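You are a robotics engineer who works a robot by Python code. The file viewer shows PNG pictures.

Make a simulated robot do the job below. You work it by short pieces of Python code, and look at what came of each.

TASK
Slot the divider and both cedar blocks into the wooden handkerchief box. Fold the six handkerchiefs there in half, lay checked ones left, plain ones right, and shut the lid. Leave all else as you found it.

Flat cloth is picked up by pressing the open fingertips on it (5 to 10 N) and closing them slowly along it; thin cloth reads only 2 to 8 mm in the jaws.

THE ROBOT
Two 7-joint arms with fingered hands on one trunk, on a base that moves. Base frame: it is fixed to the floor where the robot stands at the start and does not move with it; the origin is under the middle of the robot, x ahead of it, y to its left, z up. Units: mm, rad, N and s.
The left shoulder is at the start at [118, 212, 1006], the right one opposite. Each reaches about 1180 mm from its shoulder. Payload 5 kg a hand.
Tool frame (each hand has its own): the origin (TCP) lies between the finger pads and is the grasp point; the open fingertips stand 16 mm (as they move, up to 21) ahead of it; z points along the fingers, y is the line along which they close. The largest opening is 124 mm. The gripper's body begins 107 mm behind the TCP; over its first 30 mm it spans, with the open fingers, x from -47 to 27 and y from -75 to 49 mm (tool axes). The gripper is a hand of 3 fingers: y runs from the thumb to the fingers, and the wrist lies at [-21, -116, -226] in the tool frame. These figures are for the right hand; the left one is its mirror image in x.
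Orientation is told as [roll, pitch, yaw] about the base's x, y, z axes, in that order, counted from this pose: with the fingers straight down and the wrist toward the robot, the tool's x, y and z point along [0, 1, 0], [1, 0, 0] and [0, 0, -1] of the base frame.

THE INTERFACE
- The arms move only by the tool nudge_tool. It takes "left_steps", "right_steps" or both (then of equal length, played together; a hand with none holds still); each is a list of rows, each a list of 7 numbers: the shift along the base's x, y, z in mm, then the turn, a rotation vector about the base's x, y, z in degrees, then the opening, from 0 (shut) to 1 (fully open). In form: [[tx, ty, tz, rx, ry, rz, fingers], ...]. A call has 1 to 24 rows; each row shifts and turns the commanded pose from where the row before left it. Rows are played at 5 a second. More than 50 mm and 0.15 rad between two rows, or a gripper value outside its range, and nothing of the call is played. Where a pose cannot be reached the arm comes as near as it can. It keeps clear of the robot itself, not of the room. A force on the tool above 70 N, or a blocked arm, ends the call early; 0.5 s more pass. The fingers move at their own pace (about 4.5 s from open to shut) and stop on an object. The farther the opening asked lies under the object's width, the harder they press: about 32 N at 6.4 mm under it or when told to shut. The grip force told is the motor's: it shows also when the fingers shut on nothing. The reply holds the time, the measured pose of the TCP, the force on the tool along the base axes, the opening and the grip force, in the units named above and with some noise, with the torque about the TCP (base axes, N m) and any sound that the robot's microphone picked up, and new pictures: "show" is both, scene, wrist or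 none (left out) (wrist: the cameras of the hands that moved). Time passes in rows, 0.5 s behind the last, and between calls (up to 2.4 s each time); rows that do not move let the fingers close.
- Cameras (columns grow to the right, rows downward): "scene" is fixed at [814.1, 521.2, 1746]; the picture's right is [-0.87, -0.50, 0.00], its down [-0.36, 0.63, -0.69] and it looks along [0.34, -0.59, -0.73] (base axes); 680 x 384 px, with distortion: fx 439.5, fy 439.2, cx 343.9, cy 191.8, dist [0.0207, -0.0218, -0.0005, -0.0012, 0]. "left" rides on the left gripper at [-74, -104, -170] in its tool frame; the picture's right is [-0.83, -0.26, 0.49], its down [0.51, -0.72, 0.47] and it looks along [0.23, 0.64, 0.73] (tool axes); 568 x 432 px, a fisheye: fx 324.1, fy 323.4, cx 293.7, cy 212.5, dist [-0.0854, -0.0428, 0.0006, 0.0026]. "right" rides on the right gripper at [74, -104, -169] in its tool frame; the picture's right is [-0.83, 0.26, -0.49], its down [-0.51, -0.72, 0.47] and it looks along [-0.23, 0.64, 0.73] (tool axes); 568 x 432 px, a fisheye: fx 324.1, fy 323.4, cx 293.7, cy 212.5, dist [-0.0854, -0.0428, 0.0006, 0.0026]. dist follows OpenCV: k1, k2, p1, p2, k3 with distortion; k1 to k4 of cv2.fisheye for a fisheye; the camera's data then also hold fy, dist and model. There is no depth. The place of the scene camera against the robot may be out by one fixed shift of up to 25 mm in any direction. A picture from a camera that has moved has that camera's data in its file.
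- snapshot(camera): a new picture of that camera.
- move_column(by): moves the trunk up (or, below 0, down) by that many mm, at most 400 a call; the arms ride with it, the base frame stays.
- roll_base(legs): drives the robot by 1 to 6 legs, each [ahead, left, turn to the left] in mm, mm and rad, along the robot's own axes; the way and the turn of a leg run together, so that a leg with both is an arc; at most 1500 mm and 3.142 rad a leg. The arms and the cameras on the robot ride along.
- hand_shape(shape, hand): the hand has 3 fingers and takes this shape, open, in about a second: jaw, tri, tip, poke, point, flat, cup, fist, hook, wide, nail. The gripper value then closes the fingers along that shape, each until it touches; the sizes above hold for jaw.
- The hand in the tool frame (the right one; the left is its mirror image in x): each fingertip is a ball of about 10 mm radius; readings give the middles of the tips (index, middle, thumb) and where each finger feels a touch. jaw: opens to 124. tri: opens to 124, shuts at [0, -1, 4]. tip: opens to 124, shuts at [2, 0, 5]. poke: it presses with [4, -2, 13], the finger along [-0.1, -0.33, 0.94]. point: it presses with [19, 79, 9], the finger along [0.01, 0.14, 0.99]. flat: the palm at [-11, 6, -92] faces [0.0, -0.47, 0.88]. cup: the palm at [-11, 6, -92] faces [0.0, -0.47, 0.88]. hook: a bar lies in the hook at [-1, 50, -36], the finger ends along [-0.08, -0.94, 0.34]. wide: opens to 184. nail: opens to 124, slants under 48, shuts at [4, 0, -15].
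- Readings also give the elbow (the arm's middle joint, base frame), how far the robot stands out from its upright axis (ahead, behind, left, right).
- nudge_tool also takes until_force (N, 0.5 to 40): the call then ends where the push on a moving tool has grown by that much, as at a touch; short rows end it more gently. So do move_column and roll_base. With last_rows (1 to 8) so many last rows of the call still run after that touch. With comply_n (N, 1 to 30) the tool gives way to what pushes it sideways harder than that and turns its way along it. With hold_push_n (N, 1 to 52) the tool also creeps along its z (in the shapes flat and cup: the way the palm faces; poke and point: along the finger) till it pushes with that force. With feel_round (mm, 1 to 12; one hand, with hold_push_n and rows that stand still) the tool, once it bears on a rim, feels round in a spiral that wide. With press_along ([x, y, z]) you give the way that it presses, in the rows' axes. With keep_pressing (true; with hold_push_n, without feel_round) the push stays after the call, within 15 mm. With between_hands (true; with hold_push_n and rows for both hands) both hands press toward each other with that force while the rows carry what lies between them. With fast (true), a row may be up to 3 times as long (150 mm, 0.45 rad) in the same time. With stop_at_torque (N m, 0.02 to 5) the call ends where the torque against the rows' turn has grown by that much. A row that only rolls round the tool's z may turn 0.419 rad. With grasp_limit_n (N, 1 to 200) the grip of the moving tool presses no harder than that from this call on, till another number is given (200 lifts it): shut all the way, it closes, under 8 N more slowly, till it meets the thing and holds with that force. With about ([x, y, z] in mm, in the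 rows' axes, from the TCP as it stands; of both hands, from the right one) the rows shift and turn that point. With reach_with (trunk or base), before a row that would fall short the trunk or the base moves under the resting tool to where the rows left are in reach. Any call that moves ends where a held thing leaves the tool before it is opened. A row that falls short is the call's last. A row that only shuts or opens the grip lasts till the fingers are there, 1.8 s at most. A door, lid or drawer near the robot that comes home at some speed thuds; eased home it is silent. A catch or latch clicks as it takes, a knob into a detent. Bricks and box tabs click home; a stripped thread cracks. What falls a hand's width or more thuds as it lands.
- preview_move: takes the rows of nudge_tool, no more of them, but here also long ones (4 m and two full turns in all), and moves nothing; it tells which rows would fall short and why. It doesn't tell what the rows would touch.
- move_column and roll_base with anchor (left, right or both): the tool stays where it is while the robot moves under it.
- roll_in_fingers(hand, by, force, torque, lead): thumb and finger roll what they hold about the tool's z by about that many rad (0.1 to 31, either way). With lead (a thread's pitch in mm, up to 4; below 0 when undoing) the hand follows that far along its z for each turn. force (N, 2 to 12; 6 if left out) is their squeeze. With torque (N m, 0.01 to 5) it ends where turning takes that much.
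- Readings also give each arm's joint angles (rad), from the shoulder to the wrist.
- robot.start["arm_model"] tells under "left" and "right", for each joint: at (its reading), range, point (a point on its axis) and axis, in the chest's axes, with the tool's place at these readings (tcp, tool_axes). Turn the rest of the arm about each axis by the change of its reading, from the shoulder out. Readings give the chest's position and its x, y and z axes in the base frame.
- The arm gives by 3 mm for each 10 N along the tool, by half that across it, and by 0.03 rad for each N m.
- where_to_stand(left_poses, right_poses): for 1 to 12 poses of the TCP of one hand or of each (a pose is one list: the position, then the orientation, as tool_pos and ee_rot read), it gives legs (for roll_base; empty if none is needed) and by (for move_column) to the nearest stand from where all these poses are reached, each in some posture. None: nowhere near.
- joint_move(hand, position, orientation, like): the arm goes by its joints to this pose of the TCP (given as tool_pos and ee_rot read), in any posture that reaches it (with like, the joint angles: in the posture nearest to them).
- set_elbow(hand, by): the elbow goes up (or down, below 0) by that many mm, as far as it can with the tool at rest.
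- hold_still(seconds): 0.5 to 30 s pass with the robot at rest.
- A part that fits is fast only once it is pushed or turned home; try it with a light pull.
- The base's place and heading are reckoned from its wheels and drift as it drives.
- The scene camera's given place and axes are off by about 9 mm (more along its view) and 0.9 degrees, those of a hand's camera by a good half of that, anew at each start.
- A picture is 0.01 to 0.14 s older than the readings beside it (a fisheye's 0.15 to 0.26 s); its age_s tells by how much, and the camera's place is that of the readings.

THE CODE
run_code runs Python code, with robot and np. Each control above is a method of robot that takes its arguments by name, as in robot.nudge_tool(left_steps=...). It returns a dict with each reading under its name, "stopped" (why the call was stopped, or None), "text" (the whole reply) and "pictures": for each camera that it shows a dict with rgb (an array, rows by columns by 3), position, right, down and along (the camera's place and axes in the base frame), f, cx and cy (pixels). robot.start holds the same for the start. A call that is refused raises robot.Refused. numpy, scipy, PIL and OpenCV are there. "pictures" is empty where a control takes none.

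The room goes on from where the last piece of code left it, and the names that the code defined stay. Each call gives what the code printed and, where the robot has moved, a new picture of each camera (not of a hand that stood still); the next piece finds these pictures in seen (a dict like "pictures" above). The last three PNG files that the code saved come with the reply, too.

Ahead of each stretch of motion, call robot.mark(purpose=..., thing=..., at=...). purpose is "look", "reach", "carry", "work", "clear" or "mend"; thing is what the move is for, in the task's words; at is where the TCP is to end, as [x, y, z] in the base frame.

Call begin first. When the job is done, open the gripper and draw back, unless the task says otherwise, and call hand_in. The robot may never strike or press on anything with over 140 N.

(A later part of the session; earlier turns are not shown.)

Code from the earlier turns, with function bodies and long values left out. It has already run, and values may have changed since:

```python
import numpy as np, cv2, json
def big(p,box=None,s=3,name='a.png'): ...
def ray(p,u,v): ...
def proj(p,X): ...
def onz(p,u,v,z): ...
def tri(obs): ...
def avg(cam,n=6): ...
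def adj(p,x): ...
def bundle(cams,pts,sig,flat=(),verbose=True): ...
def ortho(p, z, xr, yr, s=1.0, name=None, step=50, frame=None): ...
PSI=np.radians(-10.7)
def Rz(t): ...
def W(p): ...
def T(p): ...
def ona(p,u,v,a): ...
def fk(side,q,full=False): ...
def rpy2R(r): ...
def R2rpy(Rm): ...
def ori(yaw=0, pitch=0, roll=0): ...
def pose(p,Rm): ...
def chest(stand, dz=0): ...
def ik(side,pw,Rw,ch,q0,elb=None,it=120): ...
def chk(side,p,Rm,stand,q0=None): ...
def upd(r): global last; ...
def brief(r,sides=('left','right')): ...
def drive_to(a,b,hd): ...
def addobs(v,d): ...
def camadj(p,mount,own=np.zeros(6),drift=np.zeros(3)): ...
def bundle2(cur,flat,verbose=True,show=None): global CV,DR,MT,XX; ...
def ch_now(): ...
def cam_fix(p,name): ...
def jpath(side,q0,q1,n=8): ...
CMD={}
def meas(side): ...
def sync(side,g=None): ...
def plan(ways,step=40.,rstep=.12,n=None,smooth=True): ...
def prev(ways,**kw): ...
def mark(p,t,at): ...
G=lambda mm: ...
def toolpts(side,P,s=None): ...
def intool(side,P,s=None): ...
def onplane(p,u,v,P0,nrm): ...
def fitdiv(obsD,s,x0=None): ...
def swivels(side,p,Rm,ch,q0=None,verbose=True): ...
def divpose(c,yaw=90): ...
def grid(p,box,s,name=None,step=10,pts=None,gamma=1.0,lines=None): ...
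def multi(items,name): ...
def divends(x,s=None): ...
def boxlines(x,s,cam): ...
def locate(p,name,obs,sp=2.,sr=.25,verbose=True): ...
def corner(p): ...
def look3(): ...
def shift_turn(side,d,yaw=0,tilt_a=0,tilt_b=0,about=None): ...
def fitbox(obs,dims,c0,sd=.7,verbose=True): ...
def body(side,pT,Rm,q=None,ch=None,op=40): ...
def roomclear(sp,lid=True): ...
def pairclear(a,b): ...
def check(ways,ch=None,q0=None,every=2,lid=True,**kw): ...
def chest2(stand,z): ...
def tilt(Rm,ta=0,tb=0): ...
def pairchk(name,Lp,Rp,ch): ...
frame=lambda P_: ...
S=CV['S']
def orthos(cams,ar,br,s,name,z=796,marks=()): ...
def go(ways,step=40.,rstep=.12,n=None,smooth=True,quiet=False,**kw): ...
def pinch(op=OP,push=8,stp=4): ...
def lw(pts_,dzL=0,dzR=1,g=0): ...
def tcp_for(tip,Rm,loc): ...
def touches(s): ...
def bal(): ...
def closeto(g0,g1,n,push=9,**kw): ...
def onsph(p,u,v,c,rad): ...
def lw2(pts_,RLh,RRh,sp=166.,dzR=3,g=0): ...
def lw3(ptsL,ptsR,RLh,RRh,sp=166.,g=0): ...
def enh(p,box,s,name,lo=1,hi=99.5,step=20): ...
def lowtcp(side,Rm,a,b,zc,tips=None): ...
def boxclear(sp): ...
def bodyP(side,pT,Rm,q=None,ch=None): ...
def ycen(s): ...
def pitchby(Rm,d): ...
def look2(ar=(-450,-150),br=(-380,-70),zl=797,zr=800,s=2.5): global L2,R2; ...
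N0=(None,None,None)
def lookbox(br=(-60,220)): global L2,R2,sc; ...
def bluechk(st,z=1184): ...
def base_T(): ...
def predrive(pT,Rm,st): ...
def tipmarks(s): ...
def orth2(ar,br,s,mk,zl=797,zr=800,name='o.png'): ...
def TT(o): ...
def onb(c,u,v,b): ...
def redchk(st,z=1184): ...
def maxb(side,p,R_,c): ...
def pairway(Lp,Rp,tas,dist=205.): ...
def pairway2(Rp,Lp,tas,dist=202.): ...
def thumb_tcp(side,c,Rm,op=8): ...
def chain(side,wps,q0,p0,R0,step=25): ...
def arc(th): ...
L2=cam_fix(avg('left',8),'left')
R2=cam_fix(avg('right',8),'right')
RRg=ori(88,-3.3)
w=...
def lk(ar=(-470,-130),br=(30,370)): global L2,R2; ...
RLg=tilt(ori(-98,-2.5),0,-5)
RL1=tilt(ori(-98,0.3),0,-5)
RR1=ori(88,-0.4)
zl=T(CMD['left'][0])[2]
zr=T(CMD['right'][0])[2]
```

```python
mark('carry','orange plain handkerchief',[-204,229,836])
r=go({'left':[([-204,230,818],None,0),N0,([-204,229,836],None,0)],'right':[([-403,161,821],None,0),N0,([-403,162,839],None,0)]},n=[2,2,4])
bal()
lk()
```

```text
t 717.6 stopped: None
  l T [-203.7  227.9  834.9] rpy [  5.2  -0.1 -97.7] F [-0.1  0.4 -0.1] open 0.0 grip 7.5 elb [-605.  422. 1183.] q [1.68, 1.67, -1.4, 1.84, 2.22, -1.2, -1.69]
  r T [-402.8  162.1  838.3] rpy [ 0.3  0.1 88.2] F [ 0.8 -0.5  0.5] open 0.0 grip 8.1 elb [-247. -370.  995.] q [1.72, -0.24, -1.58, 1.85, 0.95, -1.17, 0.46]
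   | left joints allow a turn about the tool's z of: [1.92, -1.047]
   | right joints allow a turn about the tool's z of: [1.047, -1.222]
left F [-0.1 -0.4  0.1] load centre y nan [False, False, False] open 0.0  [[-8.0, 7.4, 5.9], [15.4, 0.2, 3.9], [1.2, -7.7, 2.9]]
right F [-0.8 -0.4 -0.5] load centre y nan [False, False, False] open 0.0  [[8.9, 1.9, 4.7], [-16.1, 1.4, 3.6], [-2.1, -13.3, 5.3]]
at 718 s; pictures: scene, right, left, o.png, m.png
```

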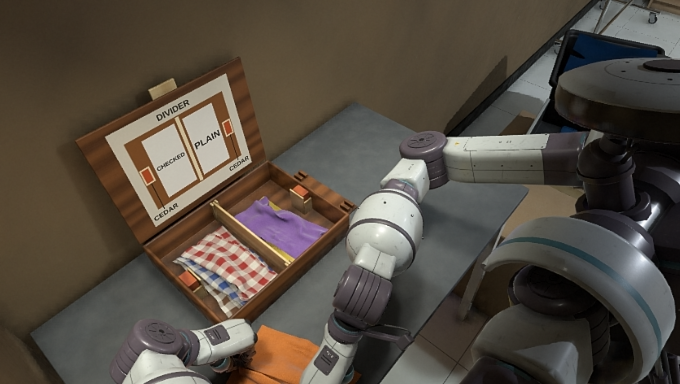

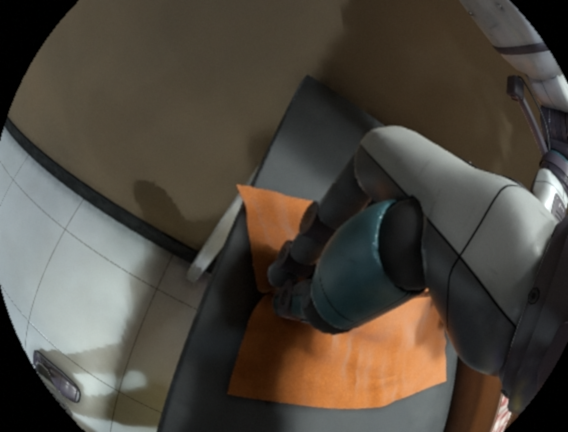

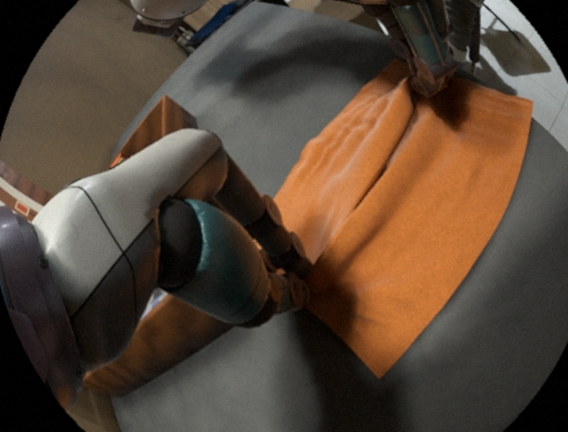

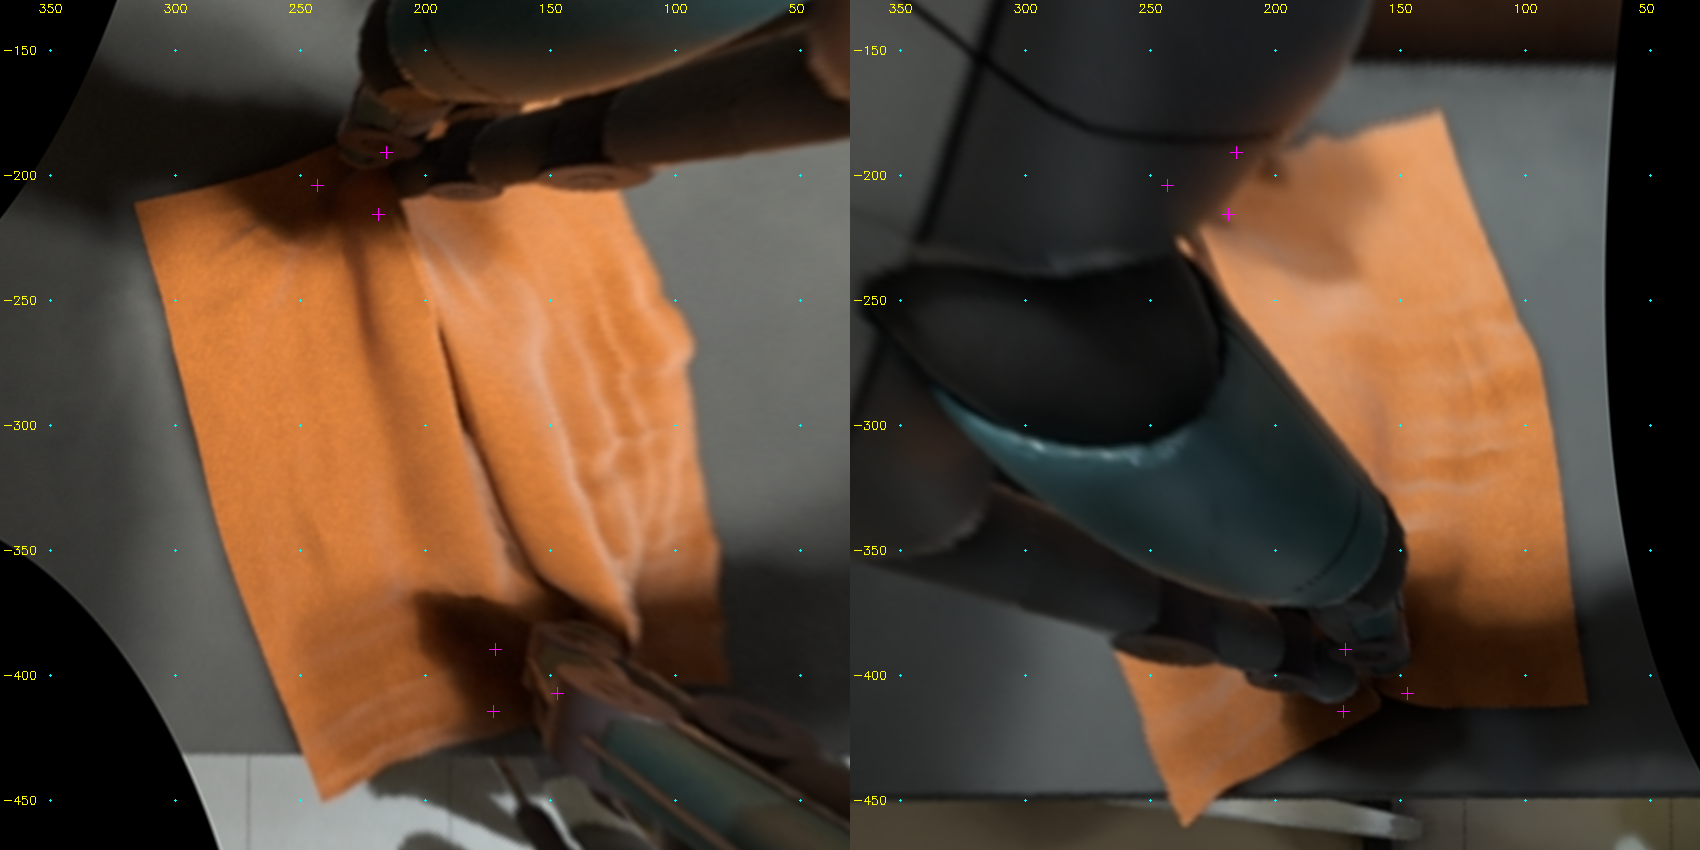

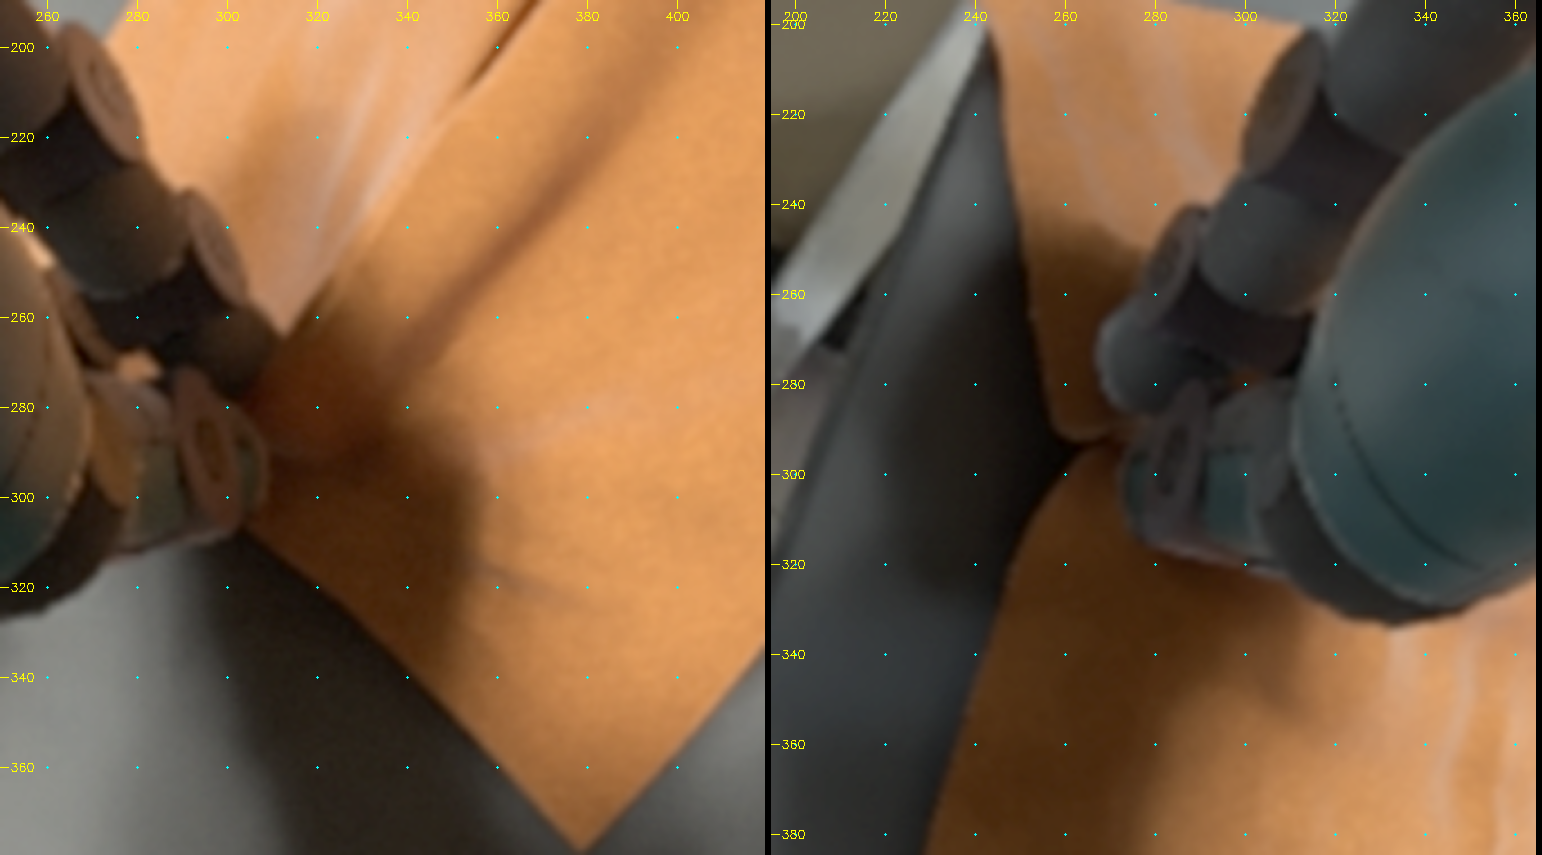

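```python
RLa=tilt(ori(-90),0,-12);RRa=tilt(ori(90),0,1.5)
w={'left':[([-203,222,880],None,0),([-196,170,985],tilt(ori(-92),0,-9),0),([-150,95,1034],RLa,0),([20,-15,1036],None,0),([110,-48,1026],None,0)],
   'right':[([-402,165,883],None,0),([-400,150,986],ori(89),0),([-356,95,1034],RRa,0),([-186,-15,1036],None,0),([-96,-48,1027],None,0)]}
_=prev(w,step=26);check(w,step=26,every=3)
mark('carry','orange plain handkerchief',[110,-48,1026])
r=go(w,step=[14,24,26,28,24])
bal()
L2=cam_fix(avg('left',8),'left');R2=cam_fix(avg('right',8),'right');sc=dict(S,rgb=avg('scene',6)['rgb'])
multi([(L2,(200,60,568,432),2.1,dict(step=40,gamma=.7)),(R2,(140,130,520,432),2.1,dict(step=40,gamma=.7))],'m.png')
multi([(sc,(170,120,370,300),5,dict(step=20,gamma=.8))],'o.png')
```

```text
23 rows; every row is in reach
left fingertips at the last pose, as now bent (base frame): [[1420.0, -6.0, 1018.0], [1444.0, -3.0, 1025.0], [1430.0, 8.0, 1022.0]]
right fingertips at the last pose, as now bent (base frame): [[1216.0, 44.0, 1021.0], [1241.0, 38.0, 1021.0], [1224.0, 27.0, 1021.0]]
0 (122, 7, 7) l e0 elb[-609, 422, 1186] {'left': (13, 17)} | r e0 elb[-243, -363, 1009] {}
3 (107, 19, 11) l e0 elb[-624, 423, 1194] {'left': (12, 17)} | r e0 elb[-234, -355, 1043] {}
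6 (104, 19, 11) l e0 elb[-627, 423, 1196] {'left': (12, 17)} | r e0 elb[-226, -357, 1072] {}
9 (85, 11, 7) l e0 elb[-580, 419, 1184] {'left': (16, 17)} | r e0 elb[-215, -394, 1087] {}
12 (77, 11, 7) l e0 elb[-511, 405, 1168] {'left': (30, 17)} | r e0 elb[-209, -446, 1082] {}
15 (78, 11, 7) l e0 elb[-432, 375, 1152] {} | r e0 elb[-210, -496, 1076] {}
18 (80, 11, 7) l e0 elb[-364, 334, 1144] {} | r e0 elb[-212, -529, 1075] {}
21 (79, 11, 7) l e0 elb[-310, 288, 1140] {} | r e0 elb[-214, -543, 1075] {}
22 (79, 11, 7) l e0 elb[-293, 272, 1139] {} | r e0 elb[-214, -543, 1076] {}
t 724.8 stopped: None
  l T [ 110.1  -49.6 1024.9] rpy [ 12.2  -0.5 -90. ] F [-0.7  0.3  0.3] open 0.0 grip 7.6 elb [-294.  272. 1139.] q [1.96, 0.91, -1.17, 1.44, 1.88, -1.31, -1.06]
  r T [ -96.2  -47.4 1026.1] rpy [ 1.6 -0.6 90.1] F [ 0.4 -0.2  0.7] open 0.0 grip 7.1 elb [-212. -582. 1200.] q [2.17, 0.2, -1.47, 1.61, 1.82, -1.05, -0.29]
   | left joints allow a turn about the tool's z of: [2.094, -1.396]
   | right joints allow a turn about the tool's z of: [2.269, -1.92]
left F [-0.6 -0.3 -0.4] load centre y nan [False, False, False] open 0.0  [[-9.1, 6.7, 5.5], [15.4, 0.2, 3.9], [1.2, -7.7, 2.9]]
right F [-0.4 -0.2 -0.7] load centre y nan [False, False, False] open 0.0  [[8.9, 1.9, 4.7], [-16.1, 1.4, 3.6], [-2.1, -13.3, 5.3]]
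at 726 s; pictures: scene, right, left, m.png, o.png
```

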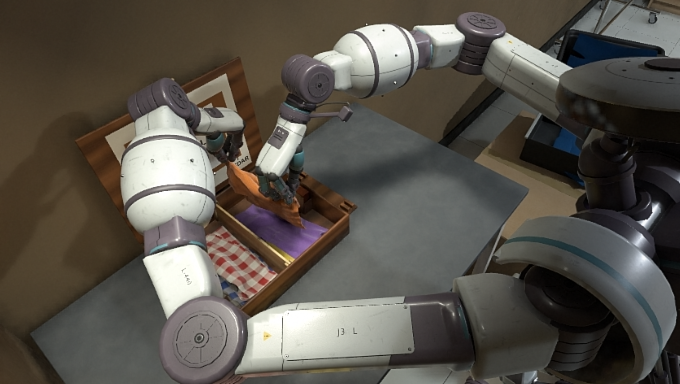

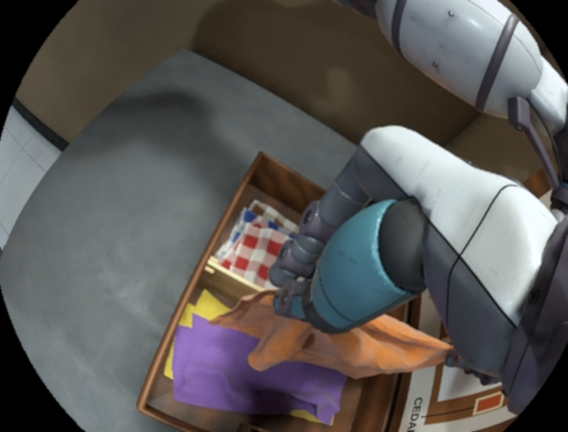

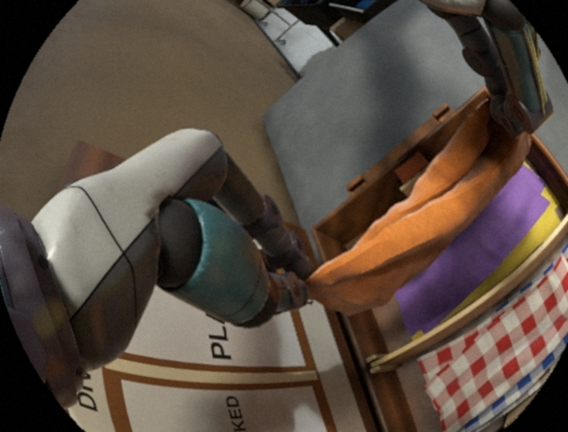

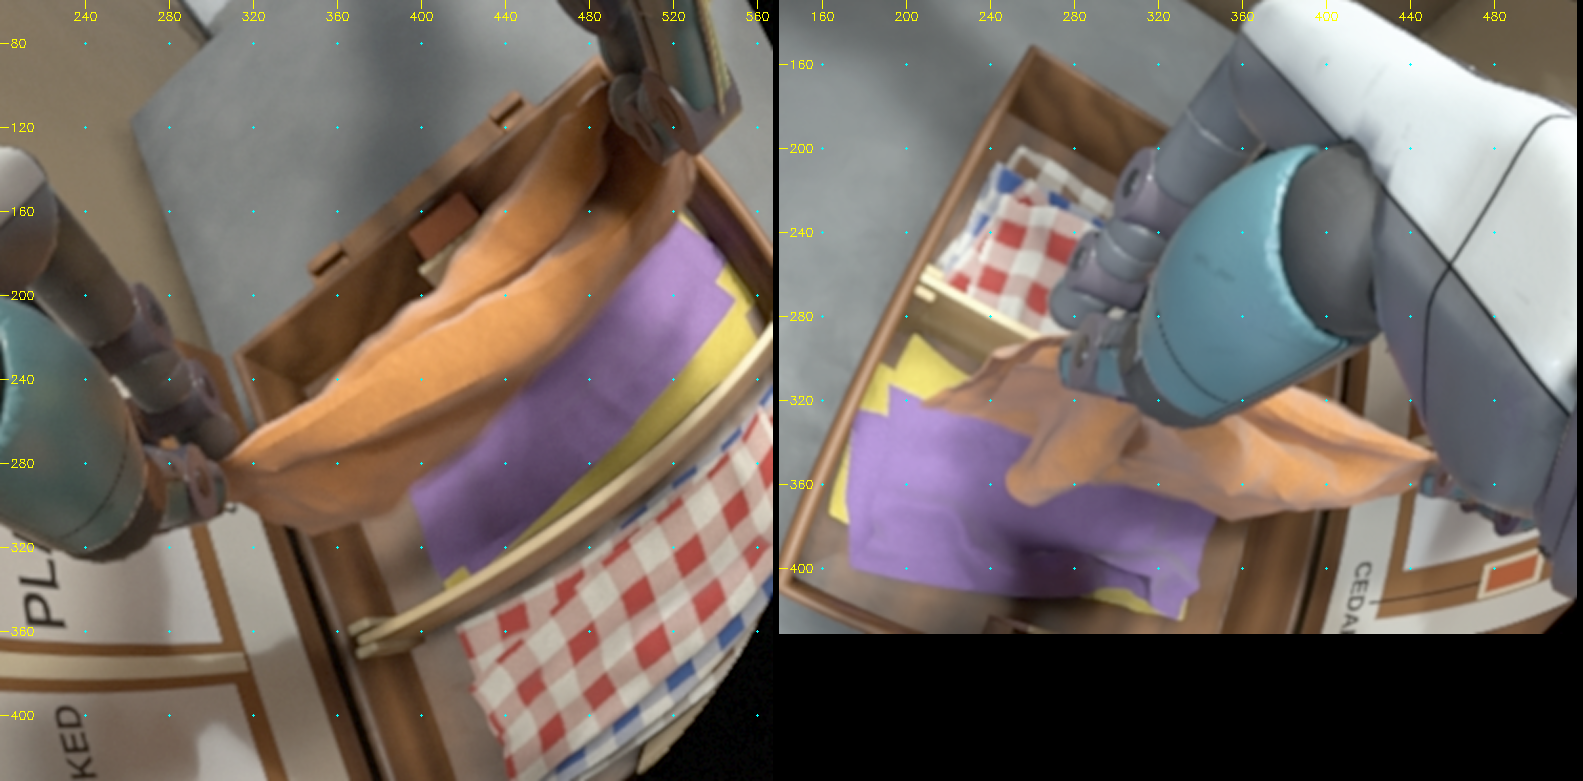

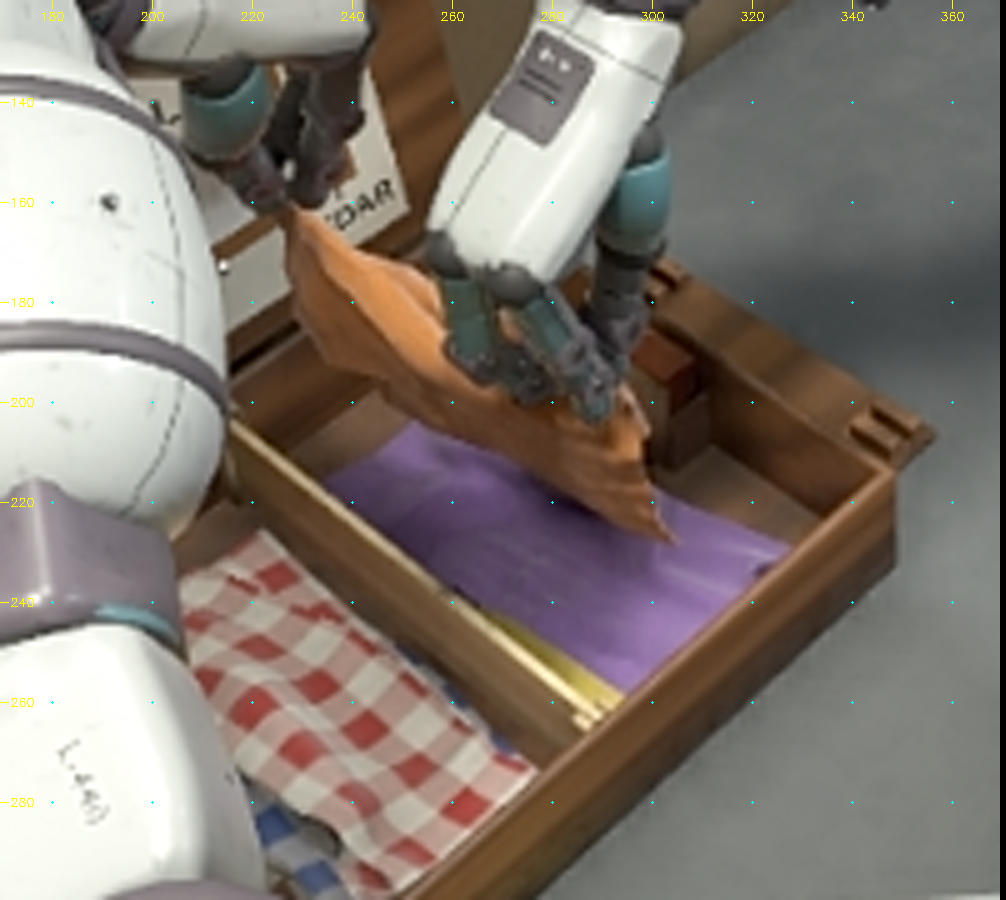

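```python
multi([(R2,(190,270,470,400),5.8,dict(step=20,gamma=.7))],'m.png')
multi([(L2,(290,80,550,330),4.2,dict(step=20,gamma=.7))],'o.png')
print('near +b corner',TT([(R2,206,323),(sc,305,228)]))
for nm,c,u,v in [('R belly',R2,256,370),('R notch',R2,303,352),('R far1',R2,352,376),('R far2',R2,400,372),('L far',L2,348,314),('L far b',L2,383,304),('S far',sc,236,193)]:
    o,d=ray(c,u,v);o=T(o);d=np.array(d)@Rz(PSI)
    print(nm,[np.round(o+d*(z-o[2])/d[2]).tolist() for z in (890,910,930,950)])
```

```text
near +b corner (array([-120.,  -69.,  907.]), [1.7, 1.7])
R belly [[-55.0, -90.0, 890.0], [-62.0, -94.0, 910.0], [-69.0, -98.0, 930.0], [-76.0, -102.0, 950.0]]
R notch [[-10.0, -51.0, 890.0], [-20.0, -58.0, 910.0], [-30.0, -64.0, 930.0], [-40.0, -71.0, 950.0]]
R far1 [[62.0, -60.0, 890.0], [47.0, -66.0, 910.0], [33.0, -72.0, 930.0], [18.0, -78.0, 950.0]]
R far2 [[142.0, -36.0, 890.0], [123.0, -44.0, 910.0], [103.0, -51.0, 930.0], [83.0, -59.0, 950.0]]
L far [[147.0, -56.0, 890.0], [137.0, -48.0, 910.0], [127.0, -40.0, 930.0], [117.0, -31.0, 950.0]]
L far b [[107.0, -45.0, 890.0], [100.0, -37.0, 910.0], [93.0, -30.0, 930.0], [85.0, -23.0, 950.0]]
S far [[107.0, -44.0, 890.0], [90.0, -34.0, 910.0], [73.0, -25.0, 930.0], [56.0, -16.0, 950.0]]
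at 726 s; pictures: m.png, o.png
```

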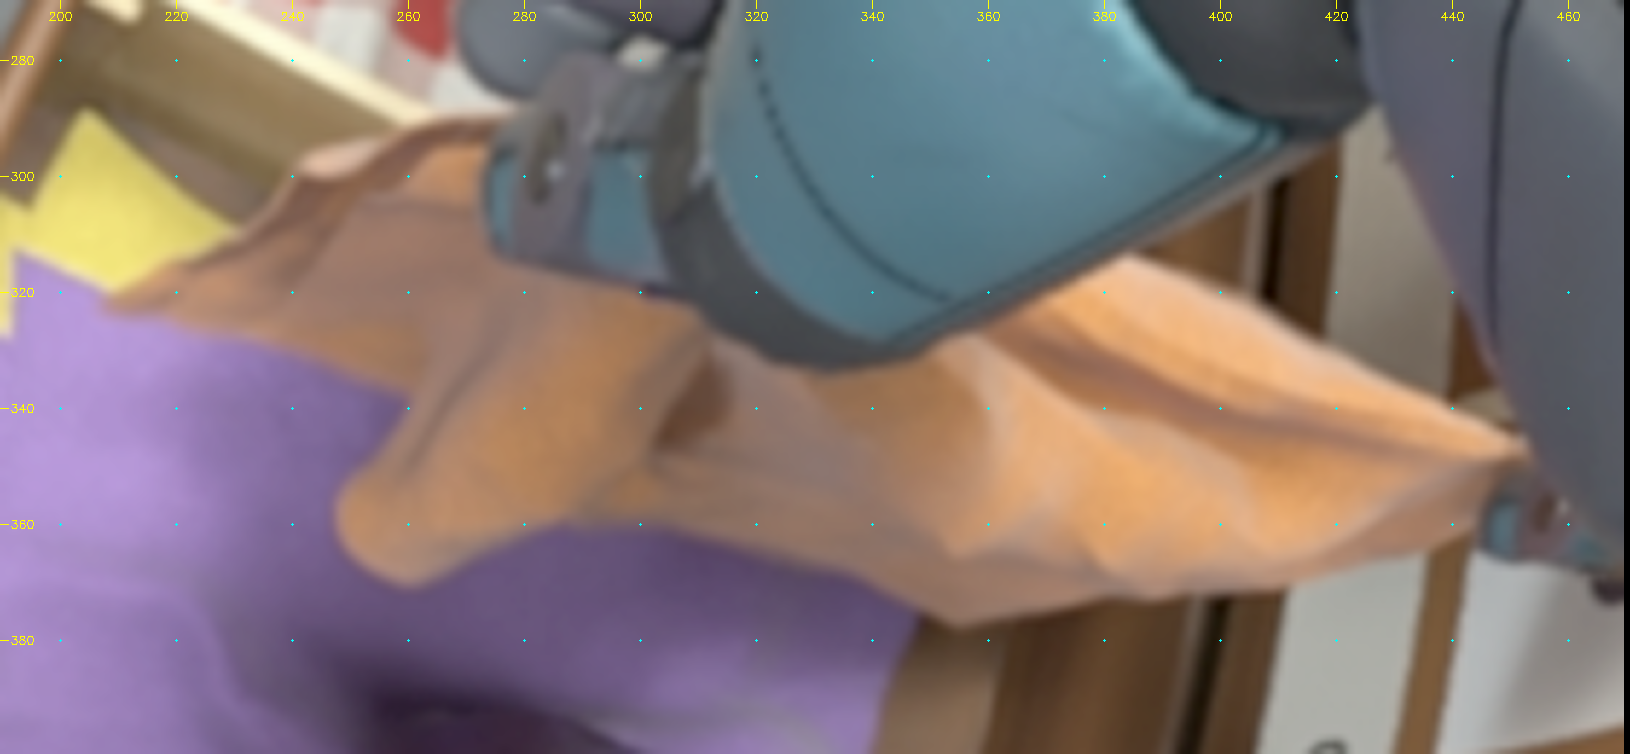

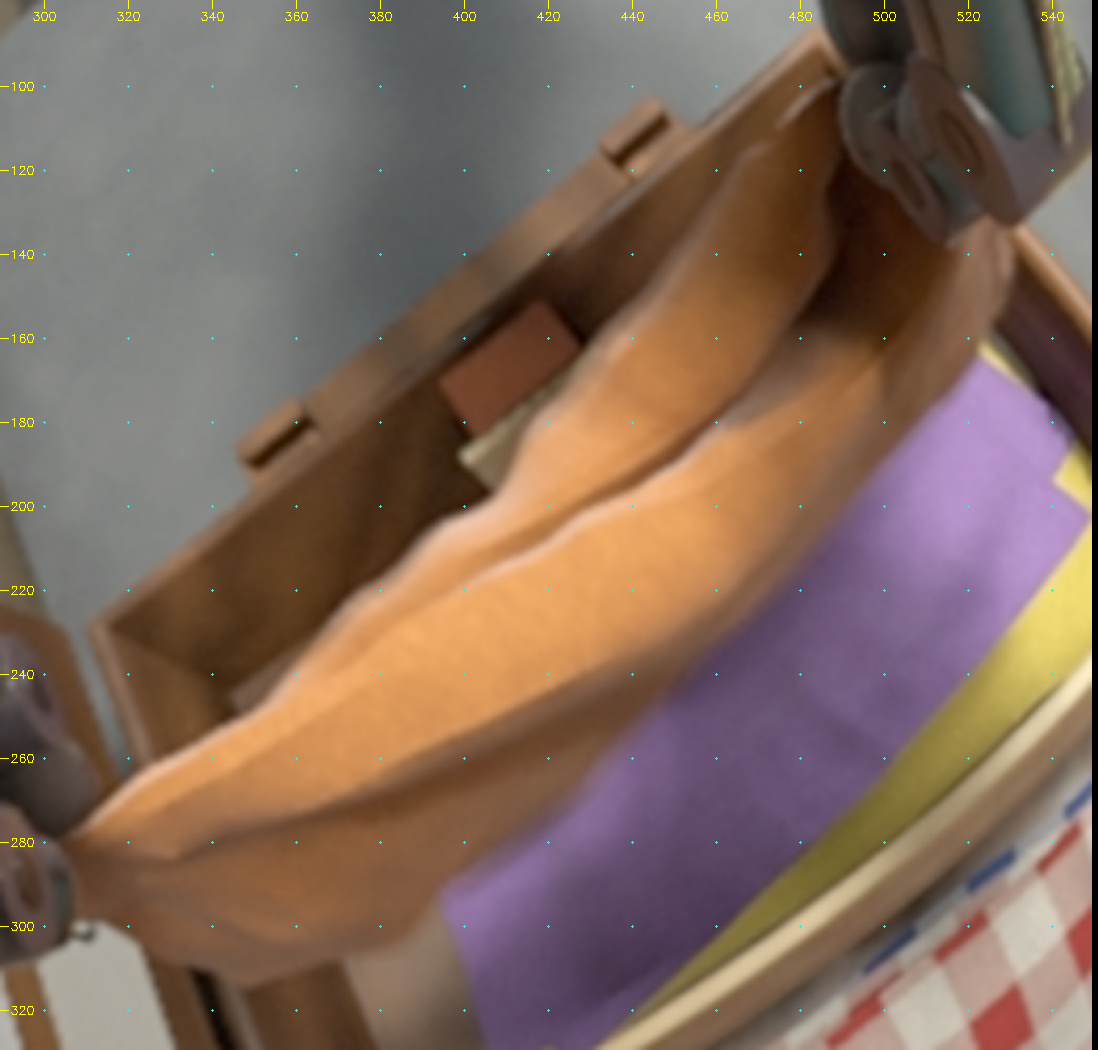

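```python
def pairway3(Rp,Lp,tas,dist=206.):
    wl=[];wr=[]
    for (b,z),(ar,br,zr),ta in zip(Lp,Rp,tas):
        da=np.sqrt(dist**2-(b-br)**2-(z-zr+3)**2)
        wl.append(([ar+da,b,z],tilt(RLa,ta),0));wr.append(([ar,br,zr],tilt(RRa,ta),0))
    return {'left':wl,'right':wr}
w=pairway3([(-108,-35,985),(-114,-25,952)],[(-40,1032),(-30,1034)],[0,0],208.)
for wl,wr in zip(w['left'],w['right']): print(np.round(wl[0]),np.round(wr[0]))
_=prev(w,step=16);check(w,step=16,every=2)
r=go(w,step=14)
def lkr():
    global L2,R2,sc
    L2=cam_fix(avg('left',8),'left');R2=cam_fix(avg('right',8),'right');sc=dict(S,rgb=avg('scene',6)['rgb'])
    multi([(L2,(250,60,568,380),2.4,dict(step=40,gamma=.7)),(R2,(150,200,500,432),2.6,dict(step=40,gamma=.7))],'m.png')
    multi([(sc,(190,130,370,290),5,dict(step=20,gamma=.8))],'o.png')
lkr()
```

```text
[  94.  -40. 1032.] [-108  -35  985]
[  76.  -30. 1034.] [-114  -25  952]
6 rows; every row is in reach
left fingertips at the last pose, as now bent (base frame): [[1388.0, 19.0, 1025.0], [1413.0, 21.0, 1033.0], [1400.0, 32.0, 1030.0]]
right fingertips at the last pose, as now bent (base frame): [[1203.0, 70.0, 946.0], [1227.0, 64.0, 947.0], [1211.0, 53.0, 946.0]]
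0 (85, 11, 7) l e0 elb[-297, 276, 1142] {} | r e0 elb[-211, -578, 1196] {}
2 (98, 7, 8) l e0 elb[-306, 285, 1143] {} | r e0 elb[-210, -574, 1183] {}
4 (90, 7, 9) l e0 elb[-315, 294, 1143] {} | r e0 elb[-209, -569, 1172] {}
5 (87, 7, 9) l e0 elb[-321, 299, 1143] {} | r e0 elb[-208, -567, 1167] {}
t 727.6 stopped: None
  l T [  76.6  -31.2 1032.7] rpy [ 12.3  -0.5 -90. ] F [-0.3  0.3  0.2] open 0.0 grip 7.5 elb [-322.  300. 1143.] q [1.97, 1.0, -1.17, 1.54, 1.91, -1.3, -1.03]
  r T [-114.1  -23.8  951.3] rpy [ 1.6 -0.6 90.1] F [ 0.7 -0.3  0.7] open 0.0 grip 7.3 elb [-207. -568. 1163.] q [2.1, 0.18, -1.54, 1.64, 1.72, -0.96, -0.24]
   | left joints allow a turn about the tool's z of: [2.269, -1.396]
   | right joints allow a turn about the tool's z of: [2.967, -0.873]
at 729 s; pictures: scene, right, left, m.png, o.png
```

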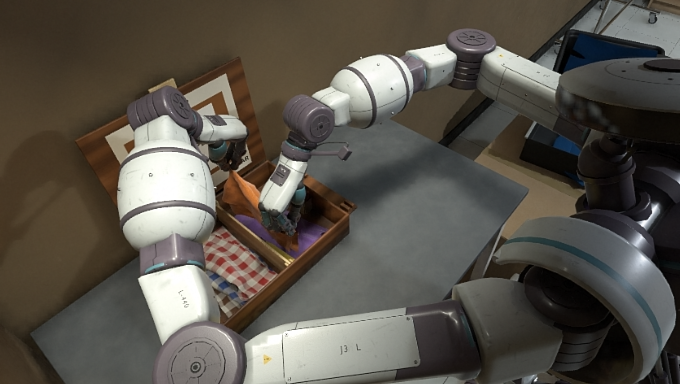

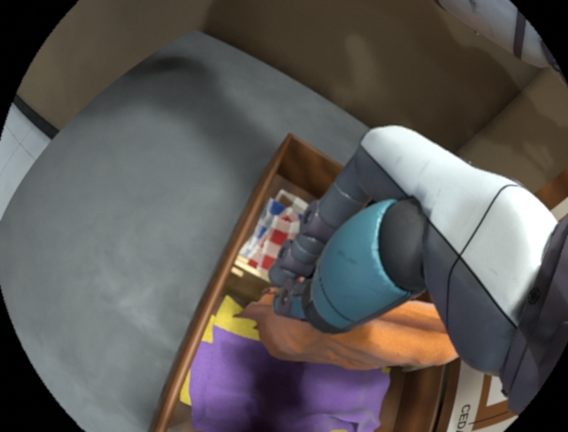

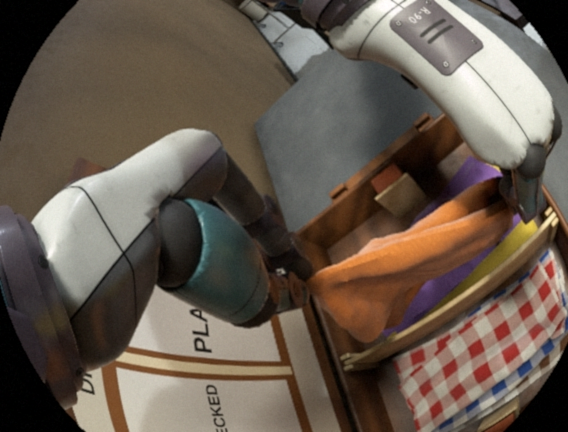

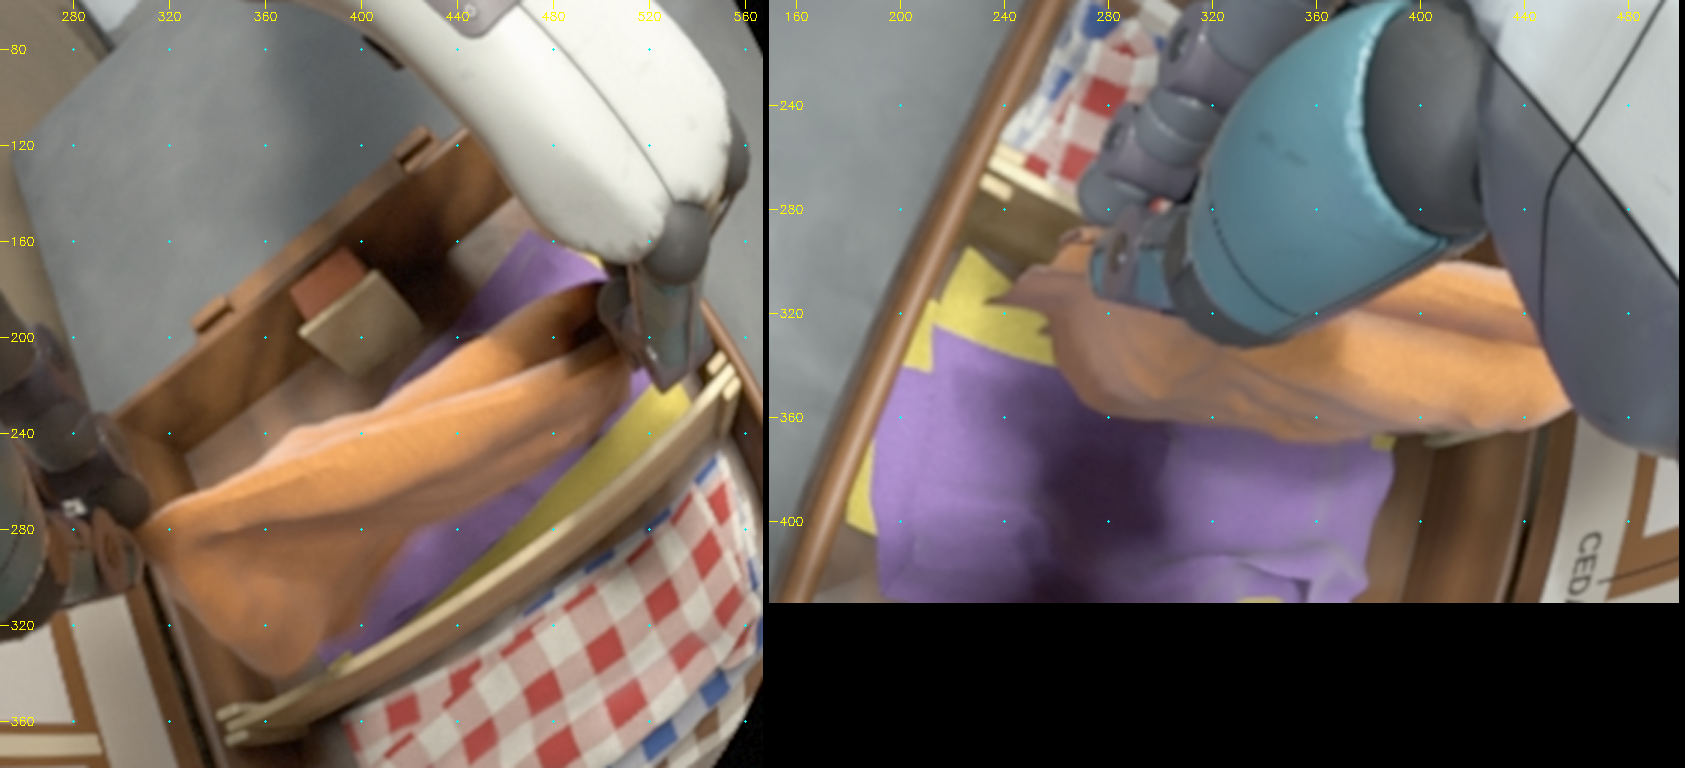

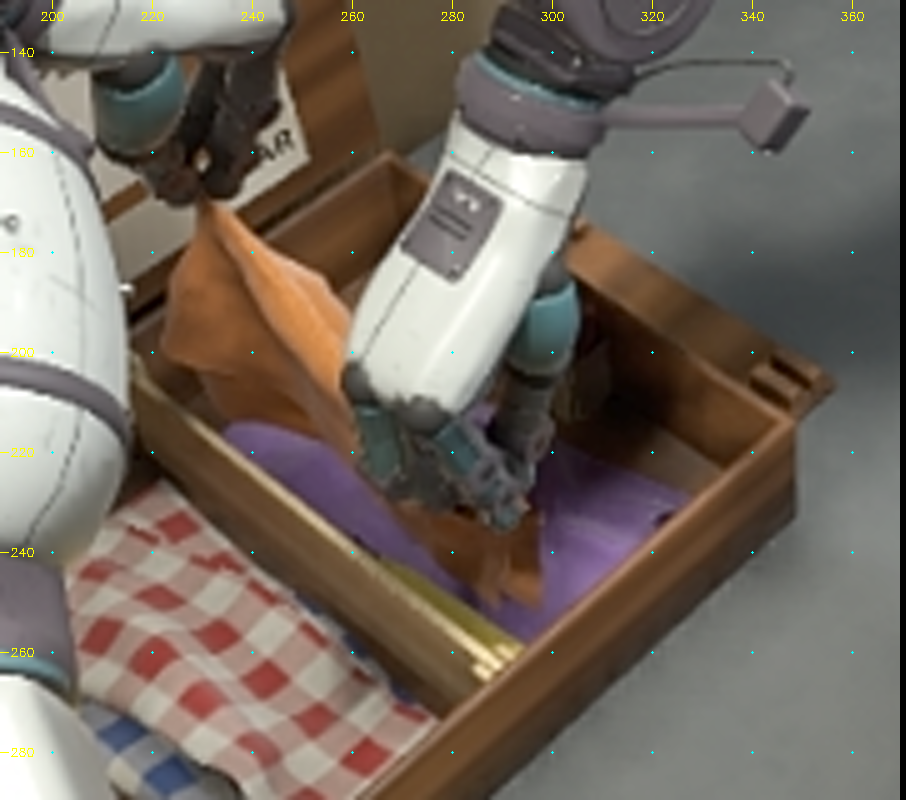

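```python
multi([(R2,(220,275,330,375),8,dict(step=10,gamma=.6)),(sc,(260,215,315,265),14,dict(step=10,gamma=.6))],'m.png')
for a,b in (((233,315),(298,250)),((252,326),(298,250)),((233,315),(288,250)),((252,326),(288,250))): print(a,b,TT([(R2,*a),(sc,*b)]))
for nm,c,u,v in [('R c1',R2,233,315),('R c2',R2,252,326),('R belly',R2,275,355),('L far',L2,365,342),('S far',sc,222,200)]:
    o,d=ray(c,u,v);o=T(o);d=np.array(d)@Rz(PSI)
    print(nm,[np.round(o+d*(z-o[2])/d[2]).tolist() for z in (830,850,870,920)])
print(TT([(L2,365,342),(sc,222,200)]))
```

```text
(233, 315) (298, 250) (array([-123.,  -35.,  857.]), [0.6, 0.6])
(252, 326) (298, 250) (array([-109.,  -37.,  848.]), [7.8, 7.8])
(233, 315) (288, 250) (array([-111.,  -26.,  848.]), [11.6, 11.6])
(252, 326) (288, 250) (array([-95., -28., 836.]), [2.9, 2.9])
R c1 [[-118.0, -26.0, 830.0], [-122.0, -33.0, 850.0], [-126.0, -40.0, 870.0], [-137.0, -57.0, 920.0]]
R c2 [[-96.0, -28.0, 830.0], [-102.0, -35.0, 850.0], [-108.0, -41.0, 870.0], [-122.0, -59.0, 920.0]]
R belly [[-64.0, -47.0, 830.0], [-72.0, -53.0, 850.0], [-80.0, -58.0, 870.0], [-99.0, -72.0, 920.0]]
L far [[140.0, -19.0, 830.0], [130.0, -14.0, 850.0], [120.0, -8.0, 870.0], [96.0, 6.0, 920.0]]
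S far [[168.0, -30.0, 830.0], [150.0, -22.0, 850.0], [133.0, -13.0, 870.0], [90.0, 8.0, 920.0]]
(array([104.,   1., 904.]), [0.2, 0.2])
at 729 s; pictures: m.png
```

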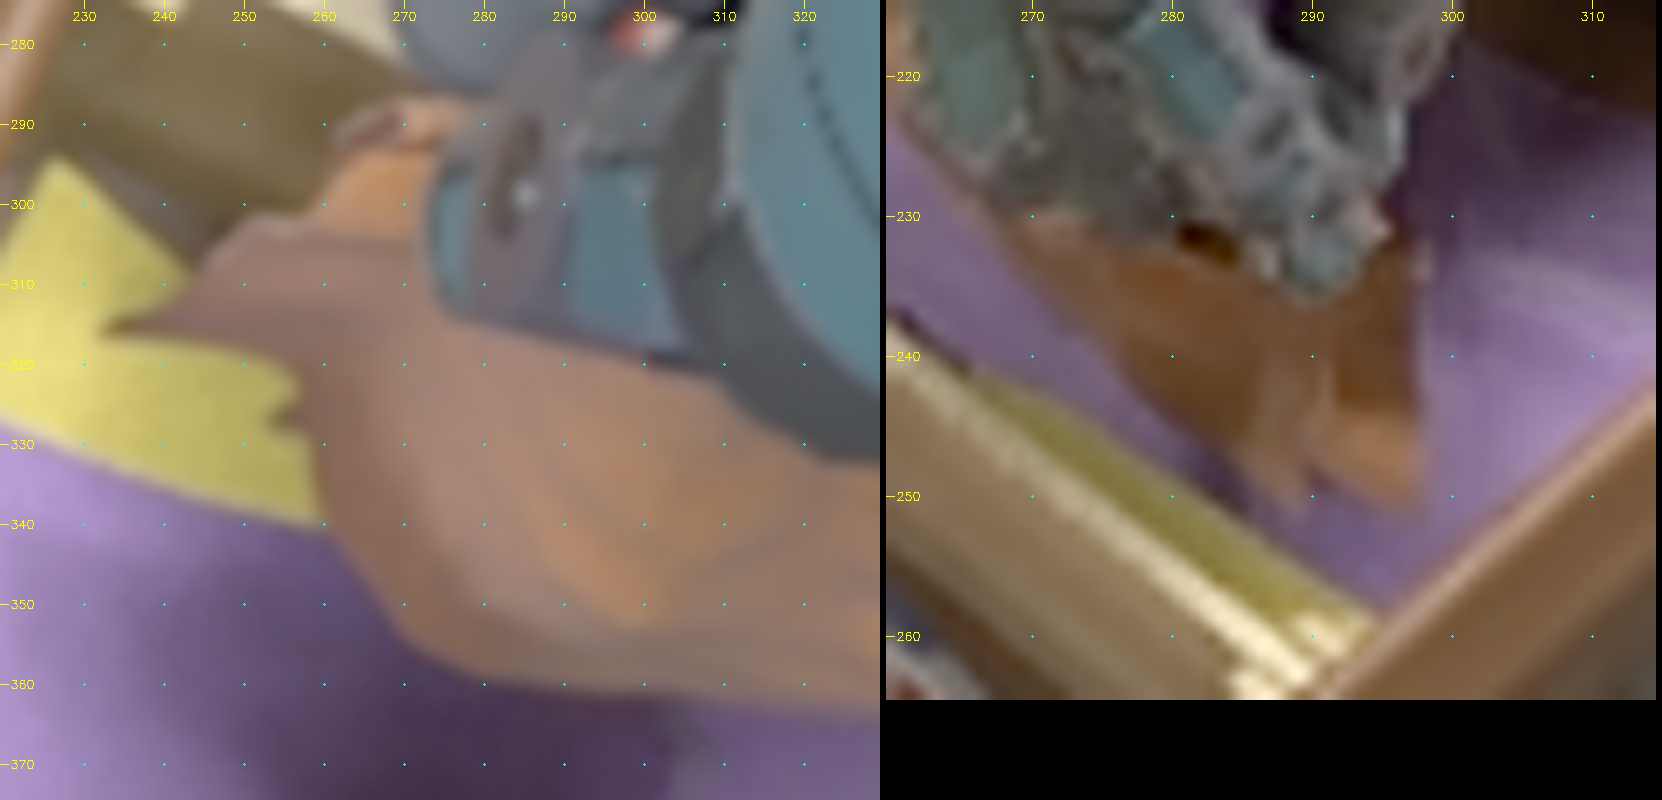

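```python
Rp=[(-128,-10,935),(-128,-11,920),(-122,-28,905),(-112,-46,893),(-102,-58,884),(-96,-70,874),(-93,-89,860),(-92,-106,848),(-92,-118,840)]
Lp=[(-25,1018),(-22,1002),(-20,978),(-18,950),(-25,930),(-40,910),(-68,885),(-98,858),(-123,838)]
wall=pairway3(Rp,Lp,[0,0,0,0,0,1,2,2,1],207.)
for wl,wr in zip(wall['left'],wall['right']): print(np.round(wl[0]),np.round(wr[0]),boxclear(body('left',wl[0],wl[1],op=6)),boxclear(body('right',wr[0],wr[1],op=6)))
_=prev(wall,step=14);check(wall,step=14,every=3)
mark('carry','orange plain handkerchief',[114,-123,838])
r=go({s:wall[s][:5] for s in wall},step=13)
lkr()
```

```text
[  60.  -25. 1018.] [-128  -10  935] {} {}
[  60.  -22. 1002.] [-128  -11  920] {} {}
[ 70. -20. 978.] [-122  -28  905] {} {}
[ 84. -18. 950.] [-112  -46  893] {} {}
[ 96. -25. 930.] [-102  -58  884] {} {}
[105. -40. 910.] [-96 -70 874] {} {}
[111. -68. 885.] [-93 -89 860] {} {}
[114. -98. 858.] [ -92 -106  848] {} {}
[ 115. -123.  838.] [ -92 -118  840] {'rwall': (12, 1), 'back': (12, 1)} {}
22 rows; every row is in reach
left fingertips at the last pose, as now bent (base frame): [[1409.0, -80.0, 829.0], [1434.0, -77.0, 837.0], [1421.0, -67.0, 835.0]]
right fingertips at the last pose, as now bent (base frame): [[1208.0, -24.0, 834.0], [1232.0, -31.0, 835.0], [1216.0, -42.0, 834.0]]
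0 (81, 7, 10) l e0 elb[-330, 308, 1141] {} | r e0 elb[-207, -560, 1163] {}
3 (82, 7, 10) l e0 elb[-339, 314, 1133] {} | r e0 elb[-207, -557, 1152] {}
6 (96, 7, 8) l e0 elb[-334, 308, 1121] {} | r e0 elb[-211, -577, 1140] {}
9 (101, 7, 8) l e0 elb[-326, 299, 1111] {} | r e0 elb[-215, -589, 1131] {}
12 (103, 7, 8) l e0 elb[-309, 282, 1100] {'lid': (38, 0)} | r e0 elb[-220, -606, 1118] {}
15 (103, 7, 8) l e0 elb[-296, 266, 1091] {'lid': (30, 0)} | r e0 elb[-227, -624, 1107] {}
18 (90, 11, 7) l e0 elb[-284, 249, 1079] {'lid': (26, 1)} | r e0 elb[-233, -638, 1100] {}
21 (76, 11, 7) l e0 elb[-278, 238, 1067] {'lid': (23, 1)} | r e0 elb[-236, -645, 1099] {}
t 732.2 stopped: None
  l T [ 96.9 -26.8 929. ] rpy [ 12.2  -0.5 -90. ] F [-0.5  0.   0.2] open 0.0 grip 8.1 elb [-320.  293. 1103.] q [1.84, 0.97, -1.19, 1.48, 1.87, -1.2, -1.14]
  r T [-102.1  -57.3  883.6] rpy [ 1.6 -0.7 90.1] F [ 0.6 -0.3  0.6] open 0.0 grip 7.1 elb [-216. -595. 1122.] q [2.01, 0.23, -1.58, 1.64, 1.68, -0.92, -0.32]
   | left joints allow a turn about the tool's z of: [2.094, -1.571]
   | right joints allow a turn about the tool's z of: [3.142, -2.269]
at 732 s; pictures: scene, right, left, m.png, o.png
```

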